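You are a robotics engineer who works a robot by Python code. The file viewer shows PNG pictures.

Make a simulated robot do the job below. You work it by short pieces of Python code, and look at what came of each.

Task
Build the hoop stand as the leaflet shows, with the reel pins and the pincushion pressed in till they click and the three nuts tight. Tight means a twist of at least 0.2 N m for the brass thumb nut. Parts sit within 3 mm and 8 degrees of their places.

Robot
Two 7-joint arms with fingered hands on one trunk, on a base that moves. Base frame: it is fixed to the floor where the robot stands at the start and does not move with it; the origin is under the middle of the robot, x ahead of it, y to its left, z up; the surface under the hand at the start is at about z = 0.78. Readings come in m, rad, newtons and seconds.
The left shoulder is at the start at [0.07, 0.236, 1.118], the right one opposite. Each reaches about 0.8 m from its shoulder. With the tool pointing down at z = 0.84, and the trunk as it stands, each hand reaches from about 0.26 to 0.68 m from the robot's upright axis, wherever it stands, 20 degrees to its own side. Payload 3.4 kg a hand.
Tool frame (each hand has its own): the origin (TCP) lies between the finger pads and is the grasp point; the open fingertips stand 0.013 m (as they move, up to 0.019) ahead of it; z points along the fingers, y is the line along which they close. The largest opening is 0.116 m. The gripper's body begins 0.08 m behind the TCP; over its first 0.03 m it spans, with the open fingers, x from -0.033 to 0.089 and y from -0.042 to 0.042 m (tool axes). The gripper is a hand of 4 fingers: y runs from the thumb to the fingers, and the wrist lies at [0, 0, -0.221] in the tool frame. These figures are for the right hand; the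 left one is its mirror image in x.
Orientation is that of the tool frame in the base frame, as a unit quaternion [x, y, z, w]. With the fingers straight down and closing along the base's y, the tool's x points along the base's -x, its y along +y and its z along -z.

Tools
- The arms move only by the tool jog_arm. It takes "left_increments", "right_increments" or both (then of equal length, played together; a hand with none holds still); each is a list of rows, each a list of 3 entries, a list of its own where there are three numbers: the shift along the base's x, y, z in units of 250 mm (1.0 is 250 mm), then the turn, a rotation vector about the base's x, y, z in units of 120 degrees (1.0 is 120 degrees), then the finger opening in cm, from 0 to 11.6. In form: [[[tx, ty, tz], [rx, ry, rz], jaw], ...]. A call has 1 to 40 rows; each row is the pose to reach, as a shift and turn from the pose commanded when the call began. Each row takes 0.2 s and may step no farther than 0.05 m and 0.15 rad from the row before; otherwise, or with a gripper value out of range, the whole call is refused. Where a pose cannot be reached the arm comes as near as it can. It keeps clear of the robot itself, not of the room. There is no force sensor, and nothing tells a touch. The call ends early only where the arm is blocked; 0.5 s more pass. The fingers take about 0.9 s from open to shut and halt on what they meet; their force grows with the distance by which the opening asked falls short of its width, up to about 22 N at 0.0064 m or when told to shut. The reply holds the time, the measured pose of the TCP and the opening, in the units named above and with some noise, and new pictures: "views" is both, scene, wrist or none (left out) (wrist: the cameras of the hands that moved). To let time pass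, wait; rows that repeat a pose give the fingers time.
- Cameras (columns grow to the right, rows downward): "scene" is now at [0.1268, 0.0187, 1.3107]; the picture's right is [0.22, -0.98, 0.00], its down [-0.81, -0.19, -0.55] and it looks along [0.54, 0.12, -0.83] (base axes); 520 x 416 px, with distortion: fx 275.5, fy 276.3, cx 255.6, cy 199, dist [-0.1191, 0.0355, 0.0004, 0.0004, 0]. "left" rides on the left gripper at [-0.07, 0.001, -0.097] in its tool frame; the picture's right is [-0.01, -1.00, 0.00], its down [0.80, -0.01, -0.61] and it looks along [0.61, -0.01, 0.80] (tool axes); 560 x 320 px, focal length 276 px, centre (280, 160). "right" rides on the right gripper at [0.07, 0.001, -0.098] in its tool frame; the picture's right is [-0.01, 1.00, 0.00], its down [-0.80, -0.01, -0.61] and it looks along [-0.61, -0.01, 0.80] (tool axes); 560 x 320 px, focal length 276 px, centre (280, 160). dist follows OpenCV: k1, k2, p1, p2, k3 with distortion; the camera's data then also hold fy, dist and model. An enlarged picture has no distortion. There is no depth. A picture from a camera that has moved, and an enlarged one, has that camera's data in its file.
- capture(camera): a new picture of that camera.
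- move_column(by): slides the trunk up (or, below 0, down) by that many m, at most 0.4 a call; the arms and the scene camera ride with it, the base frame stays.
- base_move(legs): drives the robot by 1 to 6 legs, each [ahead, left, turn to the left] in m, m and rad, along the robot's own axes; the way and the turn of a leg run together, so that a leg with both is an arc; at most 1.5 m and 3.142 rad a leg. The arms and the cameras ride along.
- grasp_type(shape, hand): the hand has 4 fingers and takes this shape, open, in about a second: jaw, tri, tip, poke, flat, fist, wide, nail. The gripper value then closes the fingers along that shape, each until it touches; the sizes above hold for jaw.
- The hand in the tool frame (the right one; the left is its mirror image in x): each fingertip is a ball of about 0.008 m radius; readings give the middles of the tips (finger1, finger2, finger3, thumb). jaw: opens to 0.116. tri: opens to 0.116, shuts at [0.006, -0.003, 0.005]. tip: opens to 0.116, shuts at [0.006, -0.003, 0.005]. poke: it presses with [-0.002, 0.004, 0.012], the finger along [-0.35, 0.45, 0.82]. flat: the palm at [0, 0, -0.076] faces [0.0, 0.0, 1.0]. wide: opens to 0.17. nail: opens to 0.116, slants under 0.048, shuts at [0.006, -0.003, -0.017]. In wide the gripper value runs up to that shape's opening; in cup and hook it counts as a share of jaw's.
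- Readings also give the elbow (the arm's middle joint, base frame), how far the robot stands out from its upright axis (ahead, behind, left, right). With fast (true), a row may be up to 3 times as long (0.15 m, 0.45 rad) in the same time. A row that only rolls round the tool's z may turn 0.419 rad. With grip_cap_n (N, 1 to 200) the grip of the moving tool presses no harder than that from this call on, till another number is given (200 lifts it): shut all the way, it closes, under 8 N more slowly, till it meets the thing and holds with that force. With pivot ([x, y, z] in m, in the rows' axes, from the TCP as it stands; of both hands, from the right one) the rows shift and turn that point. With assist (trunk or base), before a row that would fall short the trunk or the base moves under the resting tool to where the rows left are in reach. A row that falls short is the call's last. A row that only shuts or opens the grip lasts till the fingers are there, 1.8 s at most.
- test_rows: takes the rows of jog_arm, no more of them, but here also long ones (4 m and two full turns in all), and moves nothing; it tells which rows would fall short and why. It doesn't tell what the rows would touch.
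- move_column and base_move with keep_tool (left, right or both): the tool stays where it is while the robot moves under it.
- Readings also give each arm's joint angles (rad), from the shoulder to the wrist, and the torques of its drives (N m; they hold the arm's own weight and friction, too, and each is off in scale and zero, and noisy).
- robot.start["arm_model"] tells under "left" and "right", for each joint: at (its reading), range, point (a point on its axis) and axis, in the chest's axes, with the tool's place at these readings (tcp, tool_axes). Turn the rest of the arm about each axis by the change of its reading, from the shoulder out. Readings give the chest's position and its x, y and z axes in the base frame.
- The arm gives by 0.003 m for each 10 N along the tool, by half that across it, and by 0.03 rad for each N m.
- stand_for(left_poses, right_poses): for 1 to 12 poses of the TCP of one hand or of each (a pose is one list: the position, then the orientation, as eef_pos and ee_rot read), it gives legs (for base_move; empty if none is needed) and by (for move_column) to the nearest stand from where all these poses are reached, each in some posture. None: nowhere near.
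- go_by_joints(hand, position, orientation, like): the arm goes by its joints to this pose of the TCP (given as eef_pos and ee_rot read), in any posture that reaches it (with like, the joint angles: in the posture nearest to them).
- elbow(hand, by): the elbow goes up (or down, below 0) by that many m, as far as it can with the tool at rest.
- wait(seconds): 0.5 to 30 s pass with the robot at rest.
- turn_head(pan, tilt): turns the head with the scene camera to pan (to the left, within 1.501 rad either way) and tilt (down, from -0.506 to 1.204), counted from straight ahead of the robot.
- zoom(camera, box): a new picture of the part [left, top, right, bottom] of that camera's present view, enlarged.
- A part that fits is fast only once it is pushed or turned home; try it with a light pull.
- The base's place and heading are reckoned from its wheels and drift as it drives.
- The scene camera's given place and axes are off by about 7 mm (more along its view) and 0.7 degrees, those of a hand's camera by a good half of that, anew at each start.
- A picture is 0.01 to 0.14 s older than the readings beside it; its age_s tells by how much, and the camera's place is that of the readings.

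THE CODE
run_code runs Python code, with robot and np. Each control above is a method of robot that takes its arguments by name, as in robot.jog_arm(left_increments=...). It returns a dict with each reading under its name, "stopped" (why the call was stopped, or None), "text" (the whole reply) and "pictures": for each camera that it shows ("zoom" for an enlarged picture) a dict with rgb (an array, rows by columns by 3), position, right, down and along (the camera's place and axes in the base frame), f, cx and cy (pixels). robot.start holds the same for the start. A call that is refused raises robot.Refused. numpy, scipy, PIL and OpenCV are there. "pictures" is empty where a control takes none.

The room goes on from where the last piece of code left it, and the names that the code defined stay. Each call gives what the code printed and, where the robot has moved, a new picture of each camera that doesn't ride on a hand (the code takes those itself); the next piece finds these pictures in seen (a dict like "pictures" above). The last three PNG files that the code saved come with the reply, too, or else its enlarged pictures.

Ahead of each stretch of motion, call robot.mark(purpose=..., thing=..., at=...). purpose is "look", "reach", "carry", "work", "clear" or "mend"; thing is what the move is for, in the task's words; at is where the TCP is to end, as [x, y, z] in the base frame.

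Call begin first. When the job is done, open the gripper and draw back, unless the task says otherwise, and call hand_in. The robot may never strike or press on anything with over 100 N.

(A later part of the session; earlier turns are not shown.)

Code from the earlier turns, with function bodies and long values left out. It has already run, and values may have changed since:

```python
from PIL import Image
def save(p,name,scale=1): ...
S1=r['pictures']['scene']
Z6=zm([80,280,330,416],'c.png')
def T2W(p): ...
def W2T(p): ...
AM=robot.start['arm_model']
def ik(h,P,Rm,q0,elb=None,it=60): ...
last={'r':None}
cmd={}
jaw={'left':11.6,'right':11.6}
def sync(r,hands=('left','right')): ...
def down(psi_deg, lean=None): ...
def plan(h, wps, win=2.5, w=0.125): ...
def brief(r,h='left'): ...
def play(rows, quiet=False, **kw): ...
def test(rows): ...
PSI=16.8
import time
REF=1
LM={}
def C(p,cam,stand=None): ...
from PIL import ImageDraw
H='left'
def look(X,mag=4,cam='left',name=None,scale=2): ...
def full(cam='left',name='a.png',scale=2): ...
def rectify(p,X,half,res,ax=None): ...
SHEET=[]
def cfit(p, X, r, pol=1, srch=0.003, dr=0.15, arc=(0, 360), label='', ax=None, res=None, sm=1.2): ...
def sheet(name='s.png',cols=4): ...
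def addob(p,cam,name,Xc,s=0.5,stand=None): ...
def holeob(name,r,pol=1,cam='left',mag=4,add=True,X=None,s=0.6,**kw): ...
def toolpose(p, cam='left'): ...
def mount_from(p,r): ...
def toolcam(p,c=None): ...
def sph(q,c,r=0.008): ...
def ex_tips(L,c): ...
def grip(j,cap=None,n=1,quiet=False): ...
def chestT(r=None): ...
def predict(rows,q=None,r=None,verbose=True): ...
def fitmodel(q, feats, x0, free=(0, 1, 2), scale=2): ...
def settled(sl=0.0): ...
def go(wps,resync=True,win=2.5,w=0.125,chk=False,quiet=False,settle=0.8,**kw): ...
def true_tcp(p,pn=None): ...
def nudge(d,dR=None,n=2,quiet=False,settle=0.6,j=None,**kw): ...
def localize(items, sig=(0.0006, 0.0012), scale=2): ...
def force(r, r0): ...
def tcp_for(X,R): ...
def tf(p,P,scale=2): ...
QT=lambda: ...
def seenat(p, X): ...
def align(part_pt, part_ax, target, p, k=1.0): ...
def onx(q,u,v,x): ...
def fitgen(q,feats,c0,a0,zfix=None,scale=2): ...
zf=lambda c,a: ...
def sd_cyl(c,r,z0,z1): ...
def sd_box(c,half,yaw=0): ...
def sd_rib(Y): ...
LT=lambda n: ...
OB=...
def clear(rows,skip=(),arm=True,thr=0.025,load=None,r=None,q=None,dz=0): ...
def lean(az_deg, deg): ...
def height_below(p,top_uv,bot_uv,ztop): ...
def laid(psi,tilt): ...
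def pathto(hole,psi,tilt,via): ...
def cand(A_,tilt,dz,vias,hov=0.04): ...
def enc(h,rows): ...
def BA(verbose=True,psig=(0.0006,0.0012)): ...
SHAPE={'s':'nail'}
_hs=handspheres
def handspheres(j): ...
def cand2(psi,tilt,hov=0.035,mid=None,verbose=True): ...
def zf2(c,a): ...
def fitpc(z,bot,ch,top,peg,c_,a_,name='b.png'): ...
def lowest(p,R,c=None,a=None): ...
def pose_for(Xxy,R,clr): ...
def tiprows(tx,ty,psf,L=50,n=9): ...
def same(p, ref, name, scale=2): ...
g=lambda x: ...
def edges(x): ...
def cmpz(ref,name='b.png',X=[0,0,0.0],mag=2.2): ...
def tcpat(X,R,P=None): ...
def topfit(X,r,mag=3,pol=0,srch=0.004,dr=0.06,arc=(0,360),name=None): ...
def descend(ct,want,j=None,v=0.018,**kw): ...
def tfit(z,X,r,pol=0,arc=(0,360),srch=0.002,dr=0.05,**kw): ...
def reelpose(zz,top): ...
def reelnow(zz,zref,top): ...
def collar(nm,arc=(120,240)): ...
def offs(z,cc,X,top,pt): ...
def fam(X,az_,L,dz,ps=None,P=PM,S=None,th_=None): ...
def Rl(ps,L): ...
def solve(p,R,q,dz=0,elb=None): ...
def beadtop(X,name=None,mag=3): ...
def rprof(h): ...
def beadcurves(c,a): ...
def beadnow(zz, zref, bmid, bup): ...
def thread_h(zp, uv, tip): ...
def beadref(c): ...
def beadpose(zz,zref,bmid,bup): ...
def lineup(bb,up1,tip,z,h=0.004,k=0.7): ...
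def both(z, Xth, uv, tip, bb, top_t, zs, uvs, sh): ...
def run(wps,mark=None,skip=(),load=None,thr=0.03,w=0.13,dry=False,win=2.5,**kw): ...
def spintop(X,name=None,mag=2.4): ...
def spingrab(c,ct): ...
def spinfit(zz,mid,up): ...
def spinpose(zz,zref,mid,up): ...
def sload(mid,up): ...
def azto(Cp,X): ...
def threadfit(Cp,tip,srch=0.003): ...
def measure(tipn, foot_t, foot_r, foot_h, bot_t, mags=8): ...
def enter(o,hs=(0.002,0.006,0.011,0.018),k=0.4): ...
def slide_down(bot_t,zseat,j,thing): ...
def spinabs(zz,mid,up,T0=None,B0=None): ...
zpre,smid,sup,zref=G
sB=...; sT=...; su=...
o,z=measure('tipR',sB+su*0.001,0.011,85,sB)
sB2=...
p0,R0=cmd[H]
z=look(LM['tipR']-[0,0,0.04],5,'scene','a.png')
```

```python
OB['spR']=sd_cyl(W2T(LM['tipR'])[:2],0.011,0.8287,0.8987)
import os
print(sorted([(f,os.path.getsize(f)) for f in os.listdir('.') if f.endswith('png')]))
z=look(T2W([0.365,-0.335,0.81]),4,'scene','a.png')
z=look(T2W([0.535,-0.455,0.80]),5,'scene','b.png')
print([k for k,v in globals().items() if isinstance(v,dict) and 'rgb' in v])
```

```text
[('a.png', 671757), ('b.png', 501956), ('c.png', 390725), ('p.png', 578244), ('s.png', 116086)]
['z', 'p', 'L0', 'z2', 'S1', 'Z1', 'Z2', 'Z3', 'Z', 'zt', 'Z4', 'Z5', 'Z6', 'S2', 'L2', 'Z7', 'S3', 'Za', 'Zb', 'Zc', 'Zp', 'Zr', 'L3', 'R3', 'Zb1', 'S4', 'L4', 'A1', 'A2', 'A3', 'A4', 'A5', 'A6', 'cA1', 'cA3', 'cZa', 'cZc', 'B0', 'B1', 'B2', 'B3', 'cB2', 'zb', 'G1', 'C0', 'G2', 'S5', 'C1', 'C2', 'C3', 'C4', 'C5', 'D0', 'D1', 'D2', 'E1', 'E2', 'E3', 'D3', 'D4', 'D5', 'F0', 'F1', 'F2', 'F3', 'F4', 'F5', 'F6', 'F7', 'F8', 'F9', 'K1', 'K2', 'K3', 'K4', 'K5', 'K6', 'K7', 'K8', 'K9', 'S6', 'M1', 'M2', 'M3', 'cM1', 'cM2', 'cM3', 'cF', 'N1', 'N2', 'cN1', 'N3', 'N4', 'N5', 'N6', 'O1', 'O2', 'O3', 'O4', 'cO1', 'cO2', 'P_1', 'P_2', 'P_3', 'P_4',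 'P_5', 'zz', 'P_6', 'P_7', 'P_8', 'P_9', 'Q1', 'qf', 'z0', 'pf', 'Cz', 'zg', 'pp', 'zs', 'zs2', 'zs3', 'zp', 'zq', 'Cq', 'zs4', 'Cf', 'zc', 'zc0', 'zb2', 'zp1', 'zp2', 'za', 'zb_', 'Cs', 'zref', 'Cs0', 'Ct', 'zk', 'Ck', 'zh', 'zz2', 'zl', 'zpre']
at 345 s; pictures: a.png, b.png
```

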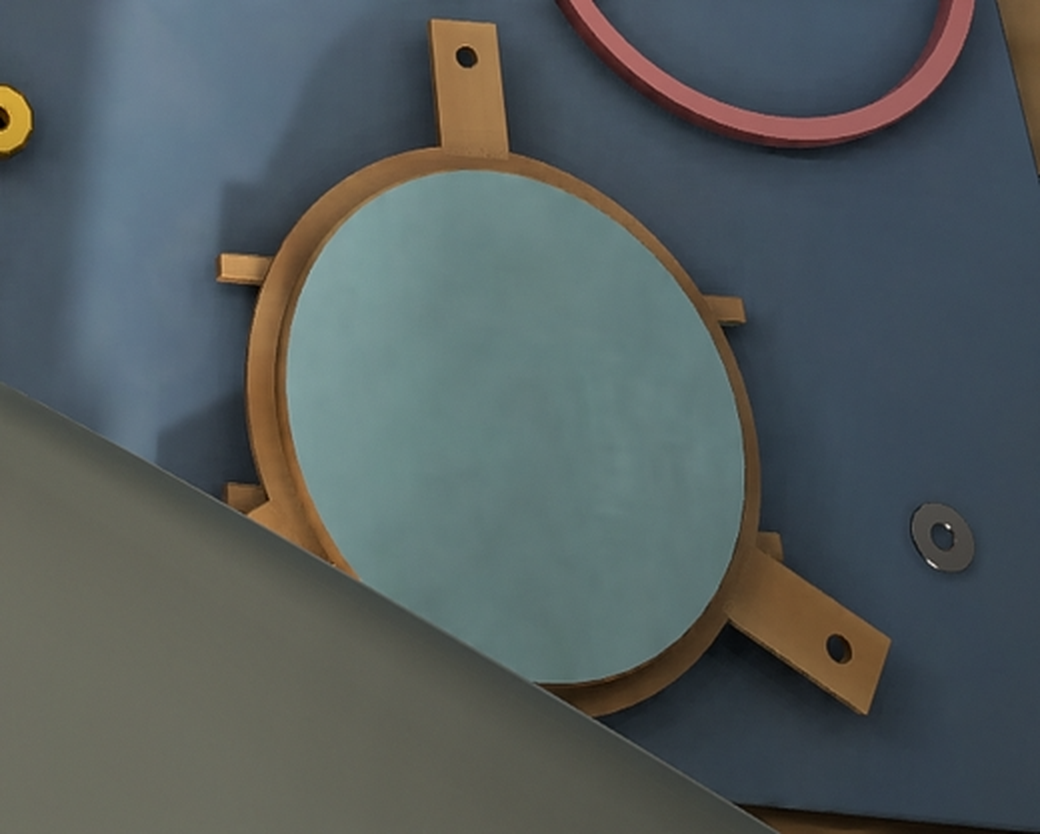

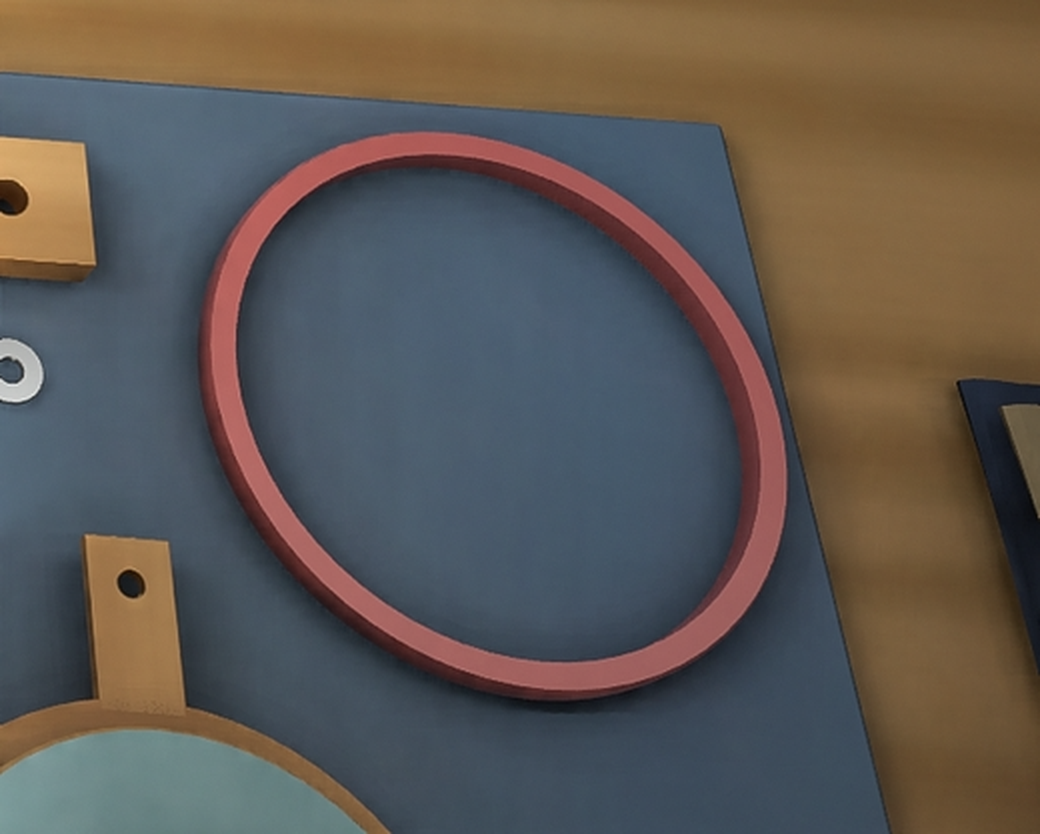

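```python
names=['L0','S1','Z1','Z2','Z3','Z','zt','Z4','Z5','Z6','S2','L2','Z7','S3','Za','Zb','Zc','Zp','Zr','L3','R3','Zb1','S4','L4','A1','A2','A3','A4','A5','A6','B0','B1','B2','B3','G1','C0','G2','S5','C1','C2']
W=8;im=Image.new('RGB',(W*200,5*160));d=ImageDraw.Draw(im)
for i,n in enumerate(names):
    t=Image.fromarray(globals()[n]['rgb']);t.thumbnail((200,160));im.paste(t,((i%W)*200,(i//W)*160));d.text(((i%W)*200+2,(i//W)*160+2),n,fill='yellow')
im.save('s.png')
```

```text
at 345 s; pictures: s.png
```

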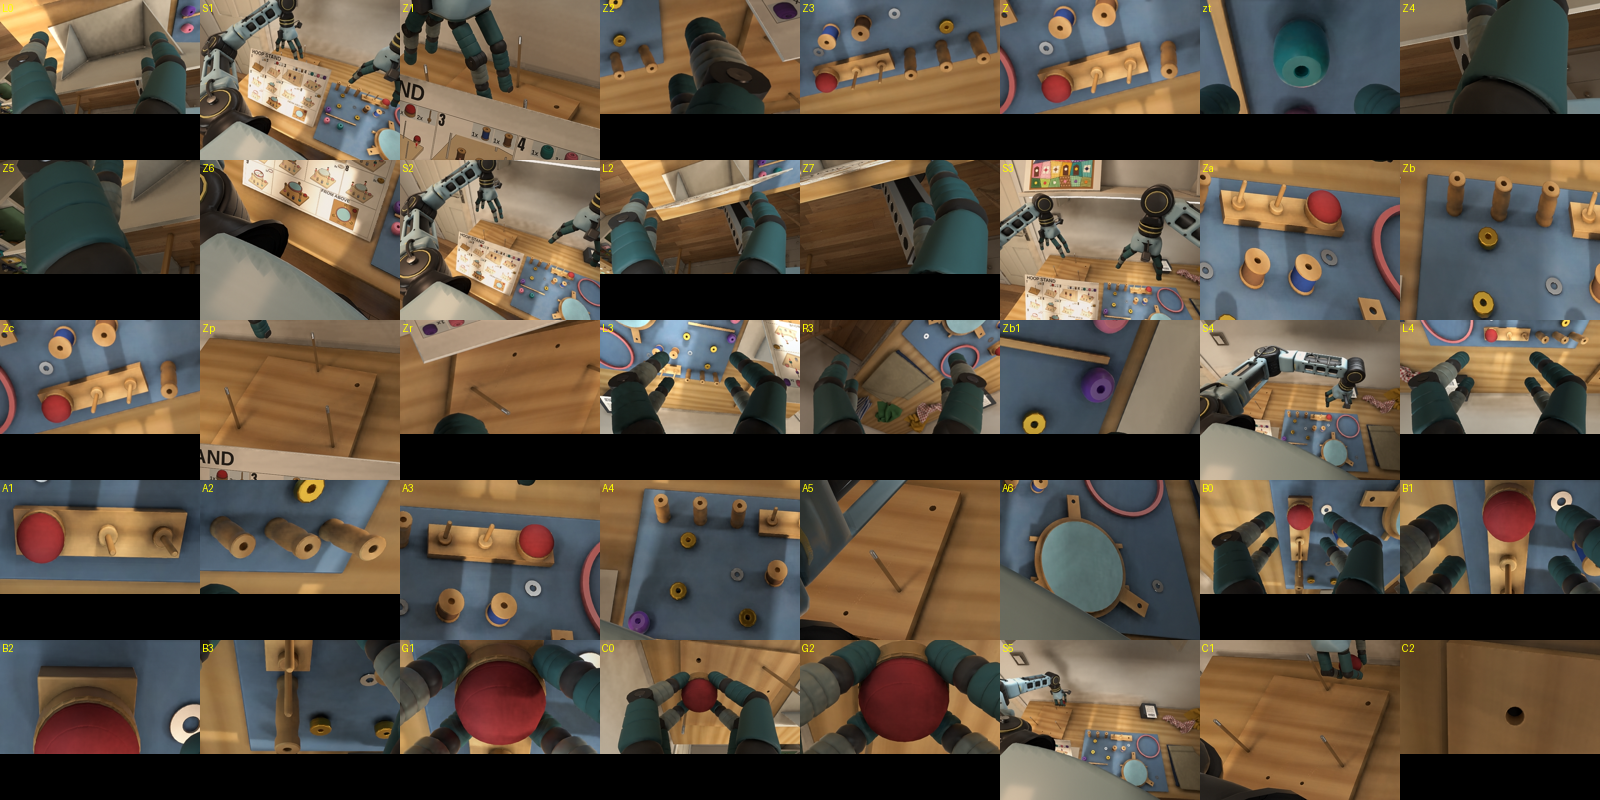

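```python
Image.fromarray(Z6['rgb']).crop((60,0,520,260)).resize((1610,910),Image.BICUBIC).save('a.png')
Image.fromarray(S1['rgb']).crop((110,110,330,330)).resize((1100,1100),Image.BICUBIC).save('b.png')
z=robot.zoom(camera='scene',box=[120,240,220,320])['pictures']['zoom'];save(z,'c.png')
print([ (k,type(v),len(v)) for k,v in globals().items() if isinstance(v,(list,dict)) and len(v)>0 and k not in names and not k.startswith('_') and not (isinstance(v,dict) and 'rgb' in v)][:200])
```

```text
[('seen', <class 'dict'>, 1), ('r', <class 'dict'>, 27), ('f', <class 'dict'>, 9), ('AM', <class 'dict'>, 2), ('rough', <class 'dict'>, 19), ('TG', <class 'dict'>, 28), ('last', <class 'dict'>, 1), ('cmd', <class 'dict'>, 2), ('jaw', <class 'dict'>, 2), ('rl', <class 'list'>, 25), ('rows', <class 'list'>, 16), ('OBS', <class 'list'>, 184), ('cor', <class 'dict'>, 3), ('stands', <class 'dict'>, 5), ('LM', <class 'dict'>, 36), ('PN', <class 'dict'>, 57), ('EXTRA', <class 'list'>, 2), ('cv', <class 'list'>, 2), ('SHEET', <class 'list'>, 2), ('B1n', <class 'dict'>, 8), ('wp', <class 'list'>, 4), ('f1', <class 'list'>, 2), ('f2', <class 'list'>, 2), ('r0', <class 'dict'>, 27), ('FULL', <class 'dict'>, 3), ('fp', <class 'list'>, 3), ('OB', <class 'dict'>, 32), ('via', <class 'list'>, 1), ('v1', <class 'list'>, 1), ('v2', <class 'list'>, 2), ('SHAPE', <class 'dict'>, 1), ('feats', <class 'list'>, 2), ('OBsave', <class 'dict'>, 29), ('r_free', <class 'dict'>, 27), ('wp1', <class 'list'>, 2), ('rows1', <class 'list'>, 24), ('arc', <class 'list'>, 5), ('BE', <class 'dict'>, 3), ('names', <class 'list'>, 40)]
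at 345 s; pictures: a.png, b.png, c.png
```

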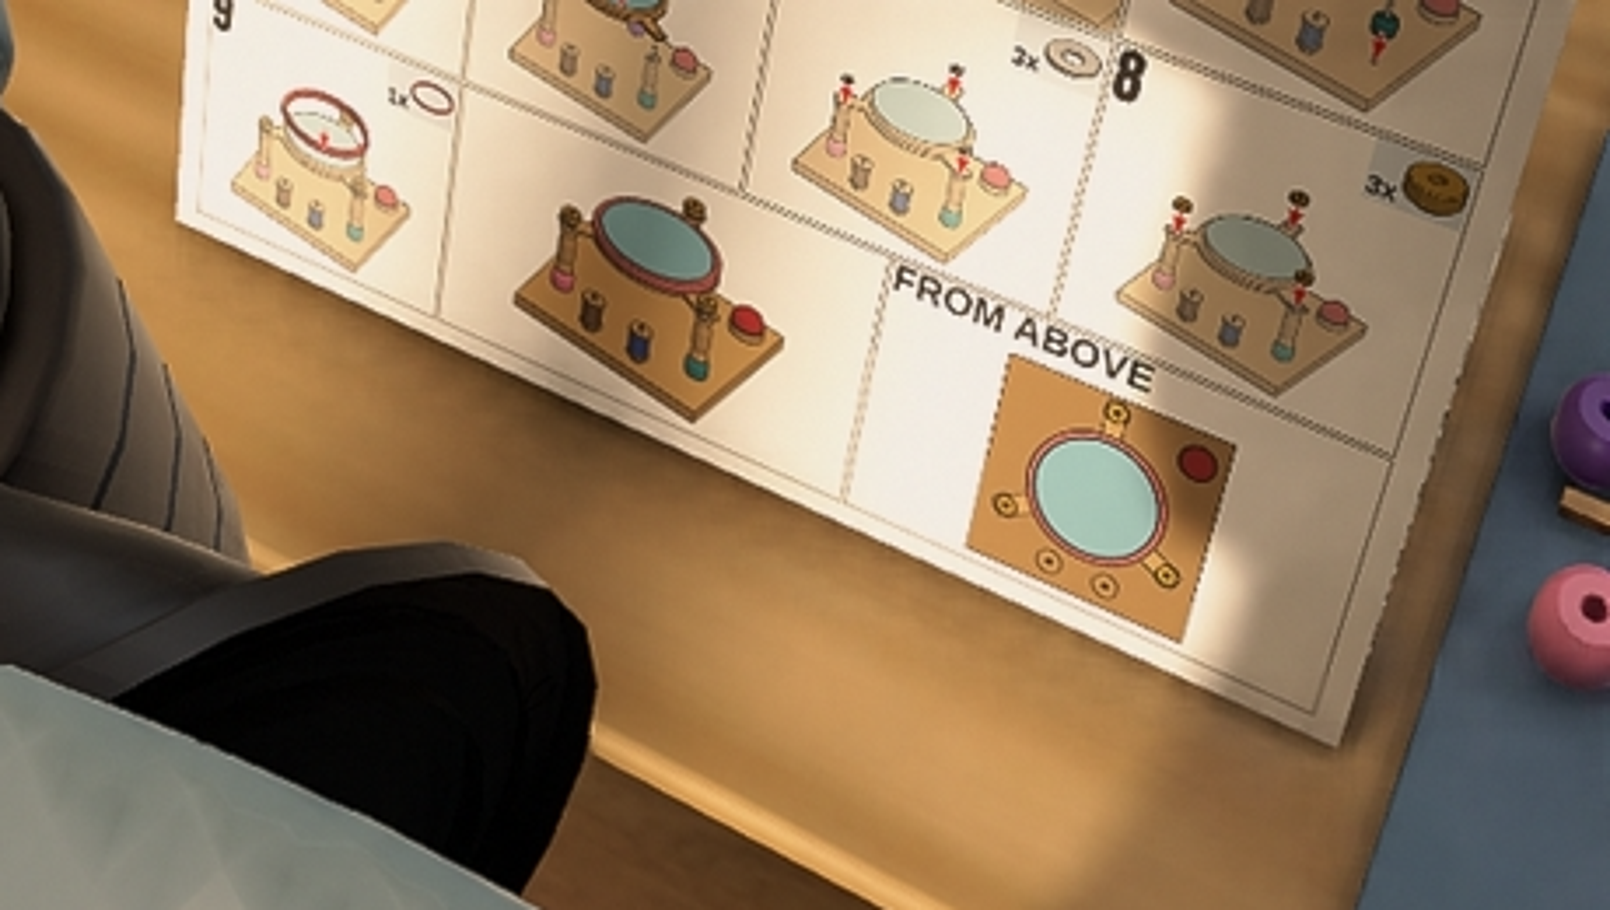

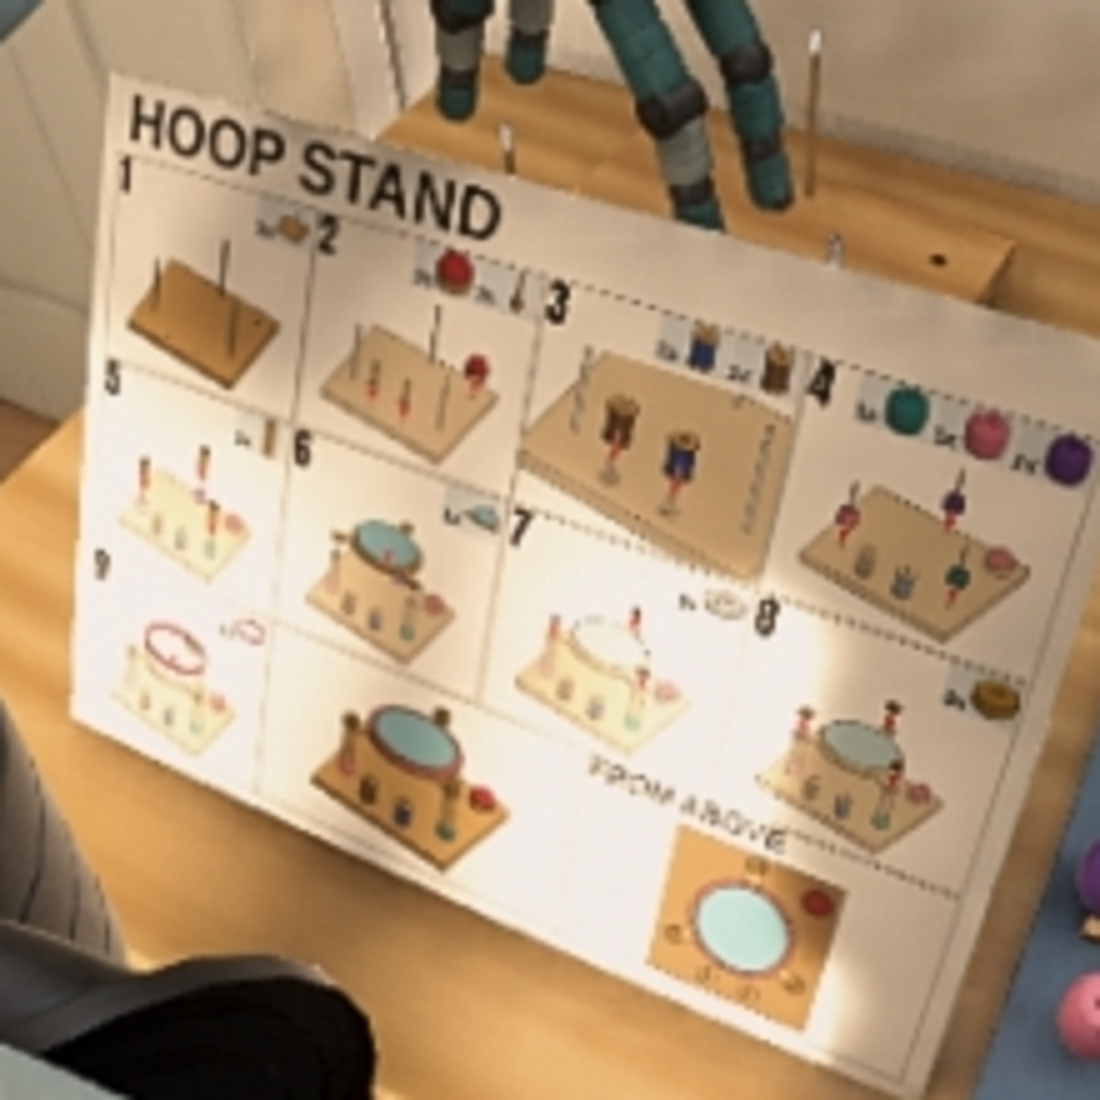

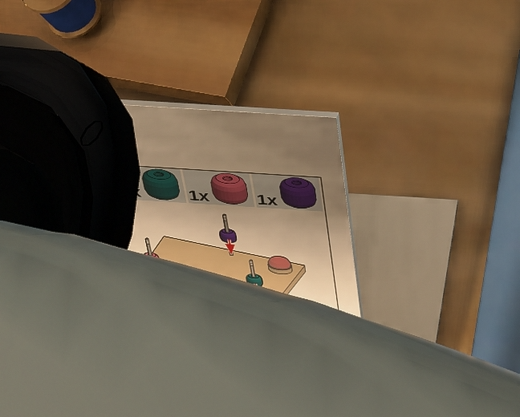

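```python
SHEET.clear()
zr=look(T2W([0.535,-0.455,0.80]),5,'scene');Cr=C(zr,'scene',REF);print('cam',W2T(Cr['position']))
Xr=T2W([0.535,-0.455,0.7965]);a=azto(Cr,Xr);print(a)
def show(n,o): print(n,W2T(o[0]).round(4),round(o[1]*1000,2),round(o[2],2))
o1=cfit(Cr,Xr,0.078,0,srch=0.012,dr=0.04,label='ring',res=0.0004);show('ring some',o1)
im,n,Rm=rectify(Cr,Xr,0.1,0.0002,None);Image.fromarray(im[::-1,::-1]).save('a.png')
zh=look(T2W([0.365,-0.335,0.81]),4,'scene');Ch=C(zh,'scene',REF)
im,n,Rm=rectify(Ch,T2W([0.362,-0.335,0.805]),0.14,0.00025,None);Image.fromarray(im[::-1,::-1]).save('b.png')
```

```text
cam [ 0.2994 -0.1133  1.5357]
124.5904477783906
ring some [ 0.5393 -0.4545  0.7965] 75.74 1.34
at 345 s; pictures: a.png, b.png
```

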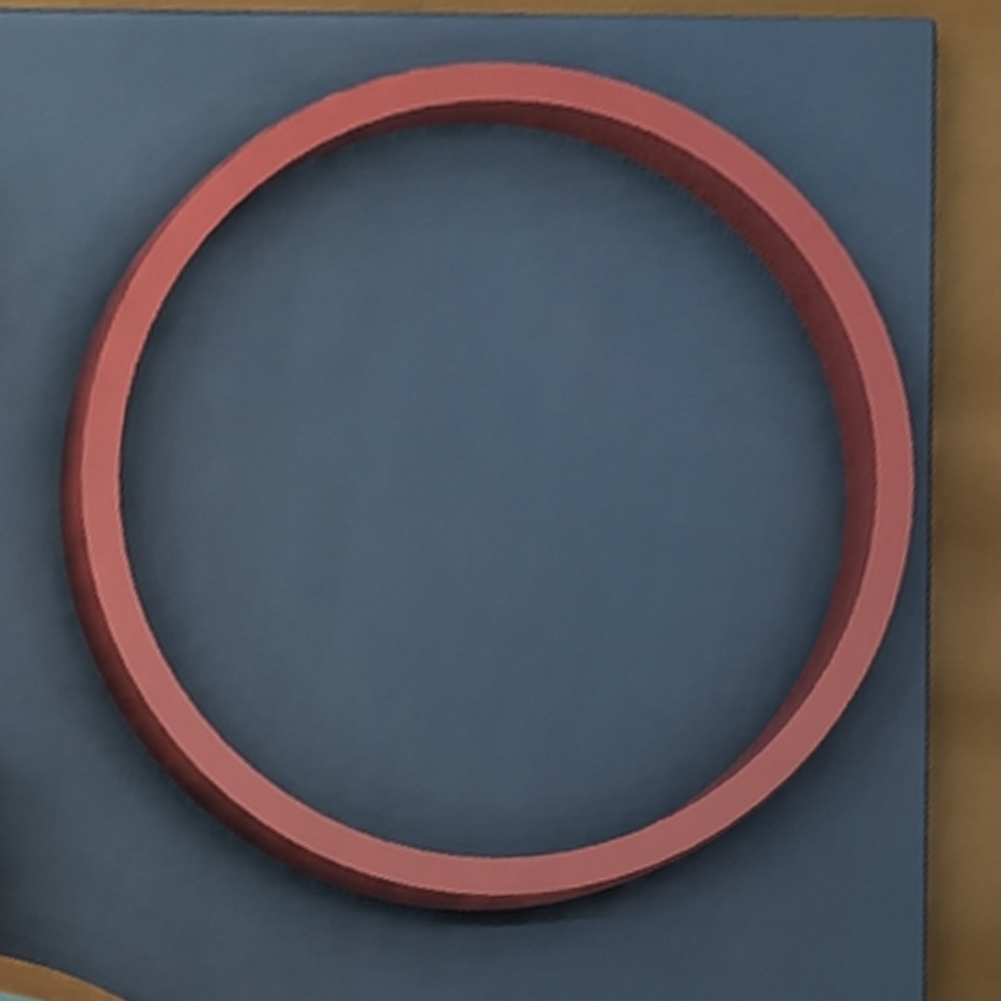

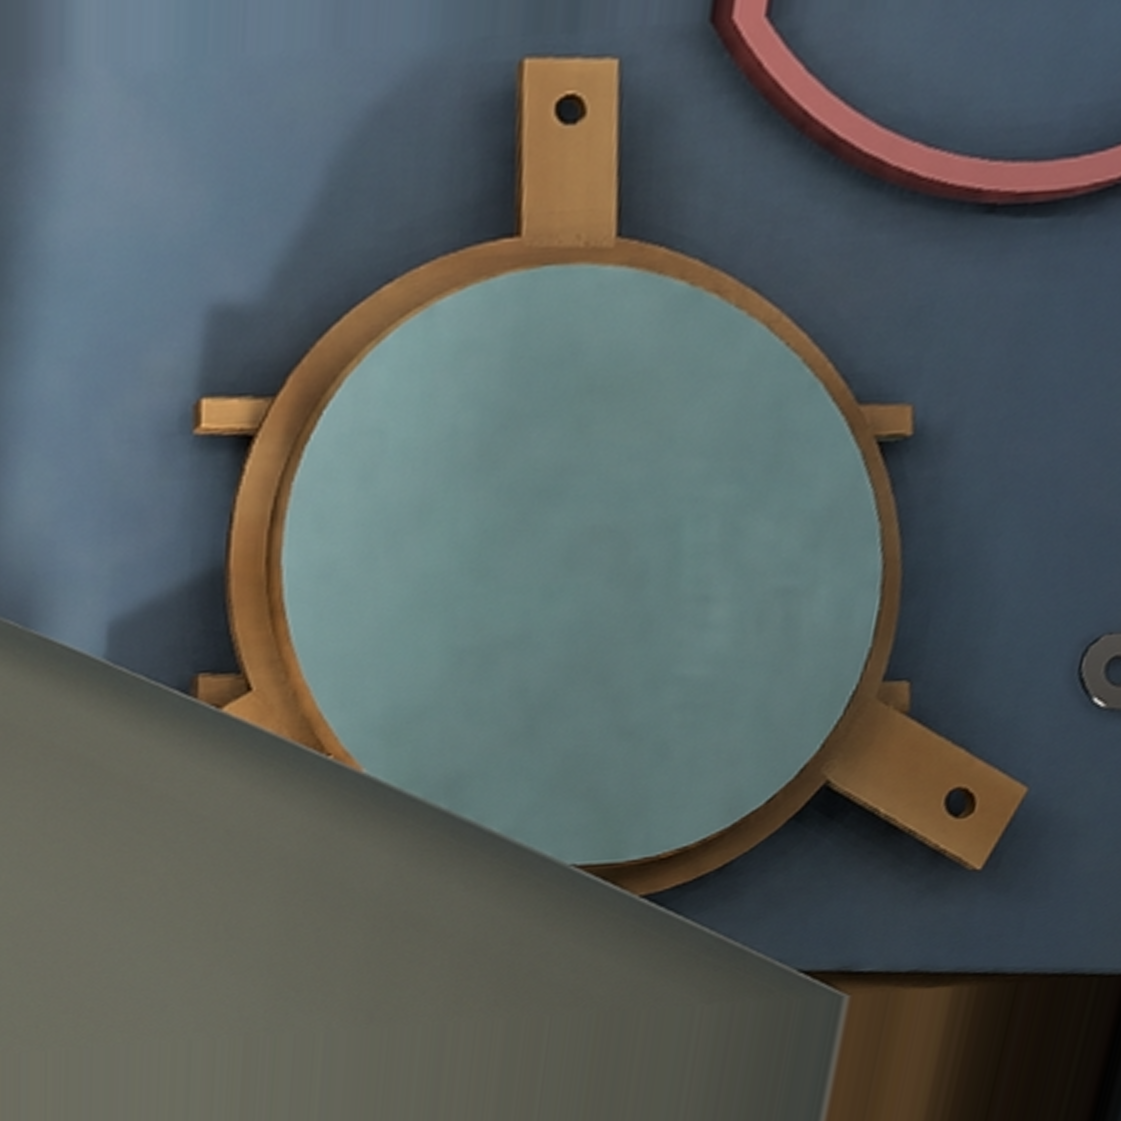

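```python
SHEET.clear()
oc=cfit(Ch,T2W([0.362,-0.340,0.817]),0.075,0,srch=0.006,dr=0.02,arc=(-170,110),label='cloth',res=0.0003);show('cloth',oc)
of=cfit(Ch,T2W([0.362,-0.336,0.805]),0.0835,0,srch=0.003,dr=0.02,arc=[(-170,-135),(-100,-75),(-55,-15),(15,55),(75,105)],label='flange',res=0.0003);show('flange',of)
hF=cfit(Ch,T2W([0.475,-0.337,0.805]),0.0038,1,srch=0.003,dr=0.1,label='F');show('hF',hF)
hR=cfit(Ch,T2W([0.302,-0.435,0.805]),0.0038,1,srch=0.003,dr=0.1,label='R');show('hR',hR)
print('spacing',np.linalg.norm(hF[0]-hR[0]))
tips=np.array([LM['tip'+k] for k in 'FLR']);print(W2T(tips),[np.linalg.norm(tips[i]-tips[i-1]) for i in range(3)],W2T(tips.mean(0)))
ri=cfit(Cr,T2W([0.5393,-0.4545,0.7965]),0.0757,0,srch=0.002,dr=0.01,label='ring in',res=0.0003);show('ring in',ri)
ro=cfit(Cr,T2W([0.5393,-0.4545,0.7965]),0.083,0,srch=0.002,dr=0.01,label='ring out',res=0.0003);show('ring out',ro)
rb=cfit(Cr,T2W([0.538,-0.453,0.7865]),0.0757,1*0,srch=0.002,dr=0.0,arc=(-110,0),label='ring foot',res=0.0003);show('ring foot',rb)
sheet('s.png')
q=np.array(last['r']['left_joint angles'])
for ps in (-60,0,60,120):
    for nm,X in (('pick',[0.362,-0.336,0.81]),('place',[0.694,0.295,0.915])):
        R=down(PSI+ps-(6.4 if nm=='place' else 0))
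        o=robot.stand_for(left_poses=[list(map(float,np.r_[T2W(X),R.as_quat()]))])
        print(ps,nm,o['text'][:200].replace('\n',' '))
```

```text
cloth [ 0.36   -0.3366  0.817 ] 73.85 1.14
flange [ 0.3599 -0.3362  0.805 ] 83.94 1.08
hF [ 0.4747 -0.3375  0.805 ] 3.68 0.78
hR [ 0.3014 -0.4349  0.805 ] 3.8 0.74
spacing 0.19886406993649047
[[0.8083 0.6467 1.145 ]
 [0.2832 0.3999 0.614 ]
 [0.5417 0.3743 0.9187]] [np.float64(0.1981311352526531), np.float64(0.19860424572122606), np.float64(0.19896466894756518)] [0.6942 0.2944 0.9187]
ring in [ 0.5393 -0.4545  0.7965] 75.74 1.3
ring out [ 0.5393 -0.4544  0.7965] 83.27 1.2
ring foot [ 0.539  -0.4539  0.7865] 75.7 0.67
-60 pick legs: [] by: -0.1
-60 place legs: [] by: 0.0
0 pick legs: [] by: -0.1
0 place legs: [] by: 0.0
60 pick legs: [] by: -0.1
60 place legs: [] by: 0.0
120 pick legs: [] by: -0.1
120 place legs: [] by: 0.0
at 345 s; pictures: scene, s.png
```

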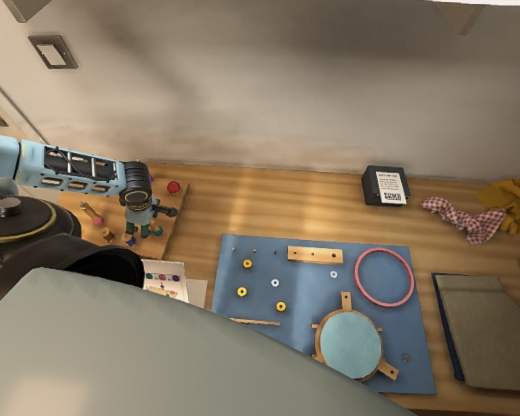

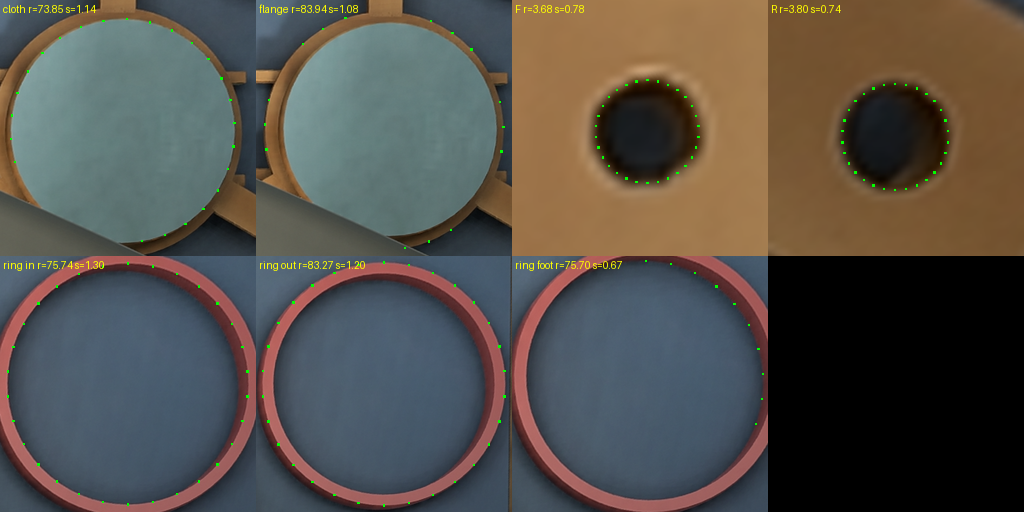

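```python
HC=T2W([0.3599,-0.3362,0.8055])
cp,cR=chestT();print(cp,W2T(cp),AM['left']['range'])
p0,R0=cmd[H]
for ps in (0,60):
    R=down(PSI+ps-0.6)
    wp=[dict(p=p0+T2W([0,-0.012,0])*[1,1,0]+[0,0,0.075],v=0.025),dict(p=T2W([0.62,0.05,0.98])),dict(p=T2W([0.52,-0.15,0.95])),dict(p=HC+[0,0,0.08],R=R),dict(p=HC)]
    rows=plan(H,wp);clear(rows,skip=('hoop','table','mat'));print(test({H:rows}))
```

```text
[ 0.2042 -0.0457  1.3401] [ 0.1823 -0.1028  1.3401] [[-1.15192, 2.96706], [-0.40143, 2.56563], [-2.56563, 2.56563], [0.03491, 2.51327], [-2.86234, 2.86234], [-2.00713, 2.00713], [-3.00197, 3.00197]]
30 rows; spR 4mm(f-11,0), rodR 12mm(f-11,0)
   ik err 0.0 joint margin 0.13 end q [ 0.85 -0.27 -1.96  1.1   0.98 -1.16  0.49] elbow [ 0.4684 -0.0859  1.163 ]
left hand would fall short: row 30 (row 30: the arm would meet the robot's body; short by 0.005 m and 0.0 rad; the last pose is in reach with the trunk moved by -0.05 m; with assist the robot looks for a place from which the rows are in reach)
left fingertips at the last pose, as now bent (base frame): [[0.432, -0.252, 0.801], [0.467, -0.238, 0.801], [0.454, -0.19, 0.801], [0.418, -0.2, 0.802]]
24 rows; spR 4mm(f-11,0), rodR 12mm(f-11,0)
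   ik err 0.0 joint margin 0.16 end q [ 0.75 -0.24 -1.84  1.1   0.85 -1.23  1.48] elbow [ 0.4594 -0.0742  1.1469]
left hand would fall short: row 24 (row 24: the arm would meet the robot's body; short by 0.003 m and 0.0 rad; the last pose is in reach with the trunk moved by -0.05 m; with assist the robot looks for a place from which the rows are in reach)
left fingertips at the last pose, as now bent (base frame): [[0.465, -0.245, 0.801], [0.471, -0.207, 0.801], [0.423, -0.195, 0.801], [0.413, -0.231, 0.802]]
at 345 s; pictures: scene
```

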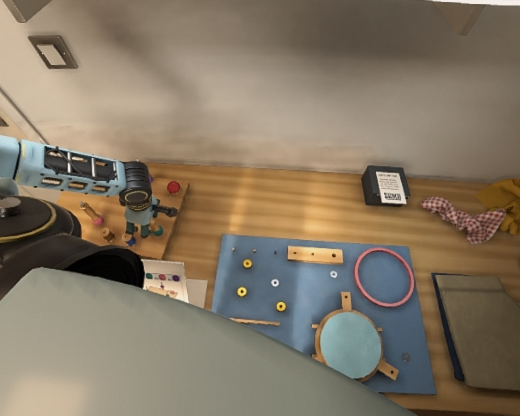

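```python
_hs_prev=handspheres
def handspheres(j):
    if SHAPE['s']!='wide': return _hs_prev(j)
    S,nm=_hs(11.6);ty=j/200+0.008;tz=np.interp(j,[11.6,17],[0.0,-0.014]);k=0
    for sx in (-1,1):
        for sy in (-1,1):
            ch=np.array([[.019*sx,ty*sy,tz,.0085],[.019*sx,(ty-.004)*sy,tz-.019,.0095],[.019*sx,(.03+(ty-.03)*.6)*sy,-.055,.0135],[.019*sx,.03*sy,-.082,.0125]])
            for a,b in zip(ch[:-1],ch[1:]):
                for t in np.linspace(0,1,4,endpoint=False): S[k]=a*(1-t)+b*t;k+=1
    return S,nm
def bodyspheres(p,R,j,q,dz=0):
    cp,cR=chestT();cp=cp+[0,0,dz];S,nm=handspheres(j);P=R.apply(S[:,:3])+p
    q,e,pts=ik('left',cR.T@(p-cp),cR.T@R.as_matrix(),q,it=80);A=pts@cR.T+cp;s=np.linspace(0,1,12)[:,None]
    return np.vstack([P,A[1]*(1-s)+A[3]*s,A[3]*(1-s)+A[5]*s,A[3]]),np.r_[S[:,3],[.052]*12,[.044]*12,.066],nm+['upper']*12+['fore']*12+['elbow'],q,e
def sight(cam,X,P,rad,nm):
    u=(X-cam)/np.linalg.norm(X-cam);t=np.clip((P-cam)@u,0,np.linalg.norm(X-cam));d=np.linalg.norm(P-cam-t[:,None]*u,axis=1)-rad;i=d.argmin();return round(d[i]*1000),nm[i]
PC=tips.mean(0);SHAPE['s']='wide'
q=np.array(last['r']['left_joint angles'])
for ps in (-60,0,60,120):
    P,rad,nm,qq,e=bodyspheres(PC+[0,0,0.012],down(PSI+ps-6.4),14.5,q,-0.05)
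    print(ps,qq.round(2),round(e,4),{k:sight(Ch['position']-[0,0,0.05],LM['tip'+k]+[0,0,0.008],P,rad,nm) for k in 'FLR'})
SHAPE['s']='jaw'
```

```text
-60 [ 0.96  1.78 -1.52  1.65  1.66 -1.02 -2.45] 0.0 {'F': (33, 'f1-1'), 'L': (25, 'upper'), 'R': (36, 'f11')}
0 [ 1.02  1.78 -1.57  1.65  1.65 -1.03 -1.4 ] 0.0 {'F': (21, 'f11'), 'L': (15, 'cam'), 'R': (35, 'f-11')}
60 [ 1.06  1.78 -1.6   1.65  1.64 -1.04 -0.35] 0.0 {'F': (3, 'f11'), 'L': (12, 'f1-1'), 'R': (59, 'upper')}
120 [ 1.07  1.78 -1.61  1.65  1.64 -1.04  0.7 ] 0.0 {'F': (-4, 'cam'), 'L': (25, 'upper'), 'R': (36, 'f-1-1')}
at 345 s; pictures: none, as the robot has not moved
```

```python
p0,R0=cmd[H];Rg=down(PSI-0.65);hov=HC+[0,0,0.105]
wp=[dict(p=p0+T2W([-0.001,-0.012,0])*[1,1,0]+[0,0,0.078],v=0.025),dict(p=T2W([0.61,0.06,0.975]),j=5),dict(p=T2W([0.50,-0.16,0.945]),R=down(PSI+35),j=8),dict(p=hov,R=Rg,j=11.6)]
rows=plan(H,wp,w=0.13);clear(rows,skip=('hoop','table','mat'));t=test({H:rows});print(t[:200])
if t.startswith('every'):
    robot.mark(purpose='clear',thing='spindle',at=[float(x) for x in rows[4][0]])
    robot.mark(purpose='reach',thing='hoop frame',at=[float(x) for x in HC])
    r=play({H:rows})
    r=robot.grasp_type(shape='wide',hand='left');SHAPE['s']='wide';jaw[H]=17.0;last['r']=r;print(r['text'])
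    p_before=cmd[H][0].copy();c0=chestT(r)[0]
    r=robot.move_column(by=-0.05);time.sleep(0.5);sync(r);brief(r,H);print(chestT(r)[0]-c0,cmd[H][0]-p_before)
    full('left','b.png')
```

```text
23 rows; spR 4mm(f-11,0), rodR 12mm(f-11,0)
   ik err 0.0 joint margin 0.23 end q [ 1.   -0.17 -1.79  1.47  1.02 -1.42  0.6 ] elbow [ 0.5099 -0.0777  1.1923]
every row is in reach
left fingertips at the last pose, as now bent (base frame): [[0.432, -0.252, 0.906], [0.467, -0.238, 0.906], [0.454, -0.19, 0.906], [0.418, -0.2, 0.907]]
t=350.4 stop=None left p=[ 0.4432 -0.2205  0.9115] err_mm=[ 1.4882 -2.6717  1.    ] rot_err_deg=[ 0.02 -0.11 -0.05] w=0.1152
   q=[1.033, -0.185, -1.826, 1.466, 1.049, -1.391, 0.62] tq=[8.71, -3.75, 5.21, 2.62, 0.08, 0.02, -0.06] elbowT=[ 0.5131 -0.0769  1.1981] chest=[0.2049, -0.0491, 1.343]
time_s: 351.3
left_eef_pos: [0.4434, -0.2205, 0.9115]
left_ee_rot: [0.99, 0.14, 0.001, 0.0]
left_gripper_width: 0.1676
left_shape: wide
left_fingertips: [[-0.019, 0.0936, -0.0123], [0.0192, 0.091, -0.0109], [0.0196, -0.0907, -0.0105], [-0.0181, -0.093, -0.013]]
left_joint angles: [1.033, -0.185, -1.826, 1.464, 1.049, -1.391, 0.62]
left_joint torques: [8.14, -4.21, 4.98, 2.34, 0.03, 0.02, -0.03]
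left_elbow: [0.5134, 0.0747, 1.1981]
right_eef_pos: [0.5149, -0.5355, 1.1117]
right_ee_rot: [0.325, 0.946, 0.002, 0.002]
right_gripper_width: 0.1159
right_shape: jaw
right_fingertips: [[0.0192, 0.0659, 0.0049], [-0.0183, 0.0664, 0.0052], [-0.0193, -0.0662, 0.0053], [0.0189, -0.0656, 0.0051]]
right_joint angles: [1.497, 1.646, -1.527, 1.977, 1.564, -1.536, -0.717]
right_joint torques: [4.24, 0.02, 7.43, -0.19, 0.08, -0.16, -0.05]
right_elbow: [0.2056, -0.5655, 1.3427]
trunk travel left (down, up): [-0.849, 0.091]
robot x, y, heading: [0.2054, -0.042, -0.139]
stands out: [0.438, 0.263, 0.295, 0.572]
chest position: [0.2049, -0.0491, 1.343]
chest axes: [[0.99, -0.1407, -0.0019], [0.1407, 0.99, 0.0021], [0.0016, -0.0024, 1.0]]
head pan, tilt: [0.499, 1.0]
t=352.5 stop=None left p=[ 0.4439 -0.2213  0.8611] err_mm=[0. 0. 0.] rot_err_deg=[0. 0. 0.] w=0.1675
   q=[1.04, -0.185, -1.831, 1.466, 1.058, -1.386, 0.623] tq=[7.91, -4.31, 4.83, 2.18, -0.02, 0.1, -0.04] elbowT=[ 0.5142 -0.0797  1.153 ] chest=[0.2053, -0.0495, 1.2926]
[ 0.0004 -0.0004 -0.0504] [ 0.0022 -0.0035 -0.0494]
at 352 s; pictures: scene, b.png
```

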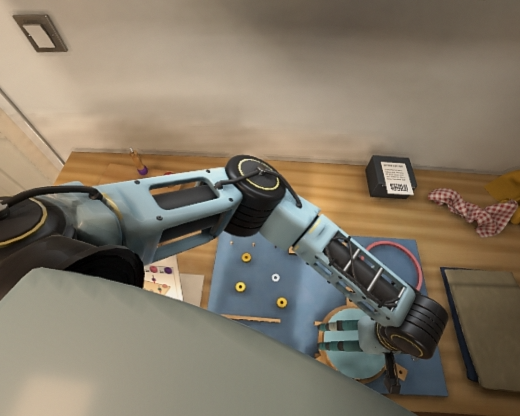

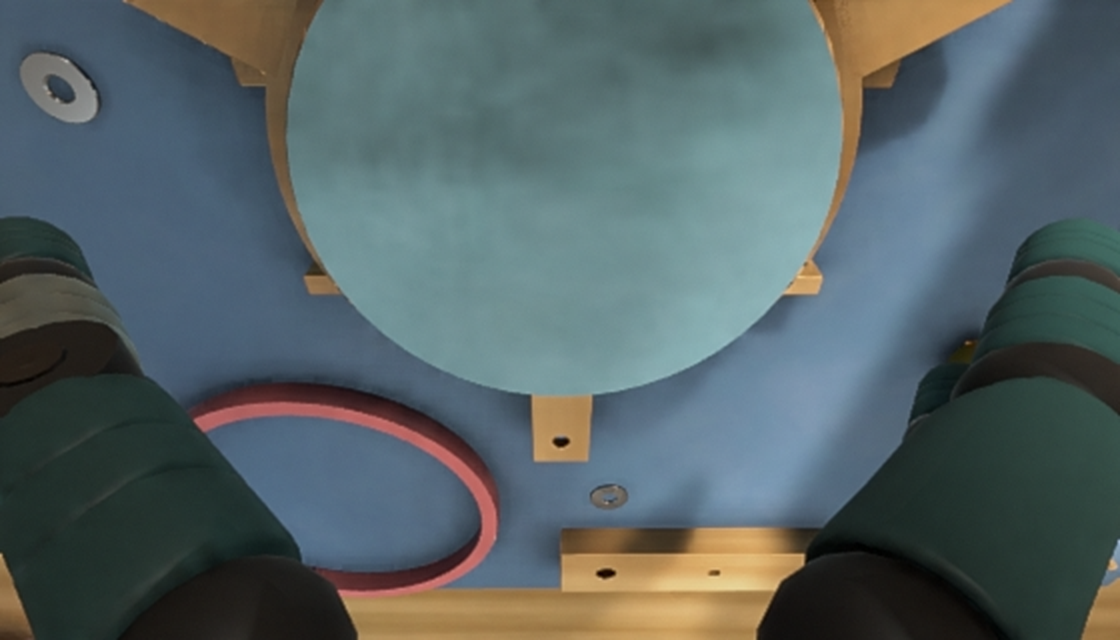

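```python
SHEET.clear()
HP=robot.capture(camera='left')['pictures']['left'];Cp=C(HP,'left',REF)
for zz_ in (0.814,0.818,0.822):
    o=cfit(Cp,T2W([0.360,-0.3362,zz_]),0.0738,0,srch=0.008,dr=0.05,arc=(-120,120),label='cloth',res=0.0003);show(f'cloth{zz_}',o)
for zz_ in (0.8025,0.8055,0.8085):
    o=cfit(Cp,T2W([0.360,-0.3362,zz_]),0.0839,0,srch=0.003,dr=0.03,arc=[(-105,-75),(75,105)],label='fl',res=0.0003);show(f'flange{zz_}',o)
zf=look(T2W([0.475,-0.3375,0.8055]),4,'left','a.png');Cf=C(zf,'left',REF)
o=cfit(Cf,T2W([0.4747,-0.3375,0.8055]),0.0038,1,srch=0.005,dr=0.1,label='F');show('hF',o)
tp,tR=true_tcp(HP);print(W2T(tp),np.degrees((tR*Rg.inv()).as_rotvec()));sheet('s.png')
```

```text
cloth0.814 [ 0.3635 -0.336   0.814 ] 75.83 0.93
cloth0.818 [ 0.3615 -0.336   0.818 ] 73.71 0.93
cloth0.822 [ 0.3595 -0.3361  0.822 ] 71.61 0.94
flange0.8025 [ 0.3625 -0.3362  0.8025] 85.27 0.88
flange0.8055 [ 0.3612 -0.3361  0.8055] 83.63 0.88
flange0.8085 [ 0.3598 -0.3362  0.8085] 81.95 0.89
hF [ 0.4757 -0.3369  0.8055] 3.83 0.85
[ 0.362  -0.3372  0.8616] [-0.1297 -0.1614  0.1366]
at 352 s; pictures: a.png, s.png
```

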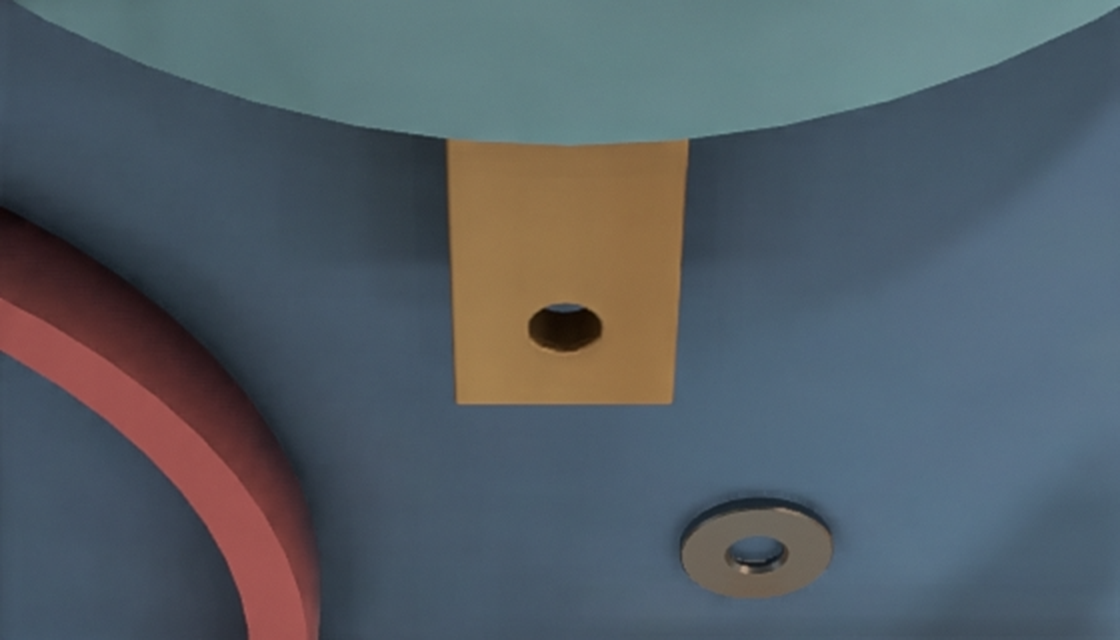

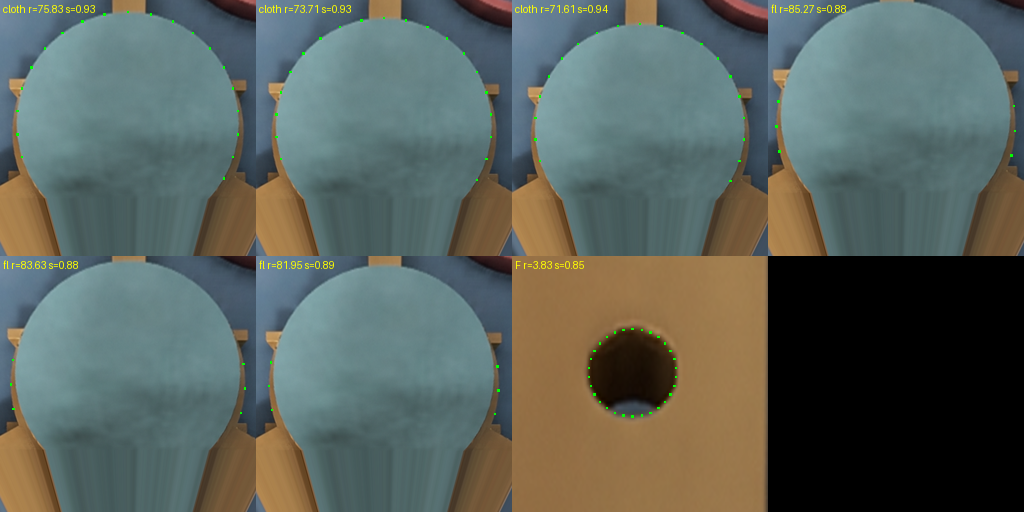

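```python
want=T2W([0.3614,-0.3361,0.8125]);d=want-tp;print(d*1000)
p0,R0=cmd[H]
rows=plan(H,[dict(p=p0+d*[1,1,0.5],j=16.4,v=0.02),dict(p=p0+d,j=15.8,v=0.014)],win=2);print(test({H:rows})[:100])
r=play({H:rows});time.sleep(0.7);print(r['left_fingertips'])
SHEET.clear()
def hoopfit(name=None,ct0=None):
    P=robot.capture(camera='left')['pictures']['left']
    if name: save(P,name)
    best=None;X0=np.array([0,0,-0.005]) if ct0 is None else np.array(ct0);out=[]
    for dz in (-0.002,0.002):
        c,rr,sc=tfit(P,X0+[0,0,dz],0.0738,0,arc=[(-105,-25),(-20,20),(25,105)],srch=0.004,dr=0.04,res=0.0003,label='cloth');out.append(np.r_[c,rr])
    a,b=out;k=(0.0738-a[3])/(b[3]-a[3]);ct=(a+k*(b-a))[:3];print('cloth centre in tool',(ct*1000).round(2));return ct,P
ct,HP1=hoopfit('b.png');sheet('s.png');print(W2T(true_tcp(HP1)[0]))
```

```text
[ -0.8679   0.8763 -49.0742]
every row is in reach
left fingertips at the last pose, as now bent (base frame): [[0.45, -0.315, 0.
t=354.0 stop=None left p=[ 0.4412 -0.2191  0.8135] err_mm=[-1.8321  1.3237  1.4742] rot_err_deg=[0. 0. 0.] w=0.1588
   q=[0.951, -0.213, -1.895, 1.326, 1.002, -1.29, 0.578] tq=[7.69, -4.11, 4.62, 2.15, -0.03, 0.09, -0.06] elbowT=[ 0.4977 -0.083   1.1309] chest=[0.2052, -0.0497, 1.2927]
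[[-0.0191, 0.0869, -0.0073], [0.0197, 0.088, -0.0076], [0.0192, -0.088, -0.0073], [-0.0178, -0.0874, -0.0084]]
cloth centre in tool [ 1.84  0.2  -4.86]
[ 0.3579 -0.3351  0.8124]
at 354 s; pictures: scene, b.png, s.png
```

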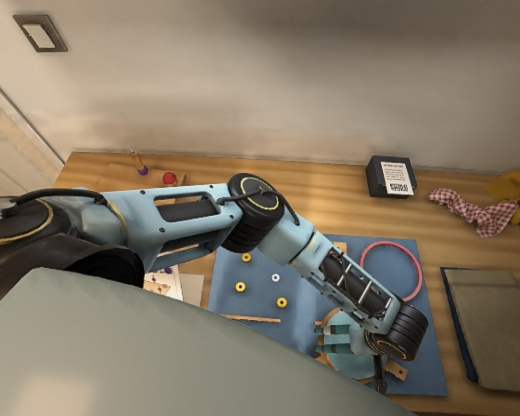

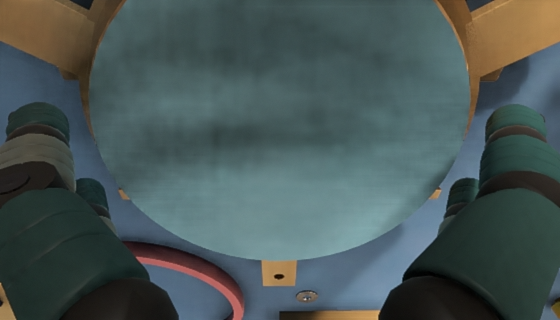

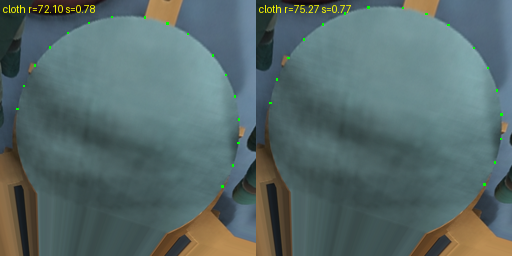

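```python
z=robot.zoom(camera='left',box=[420,80,560,240])['pictures']['zoom'];save(z,'a.png')
z=look(T2W([0.36,-0.26,0.83]),6,'scene','b.png')
z=robot.capture(camera='right')['pictures']['right'];save(z,'c.png')
```

```text
at 354 s; pictures: a.png, b.png, c.png
```

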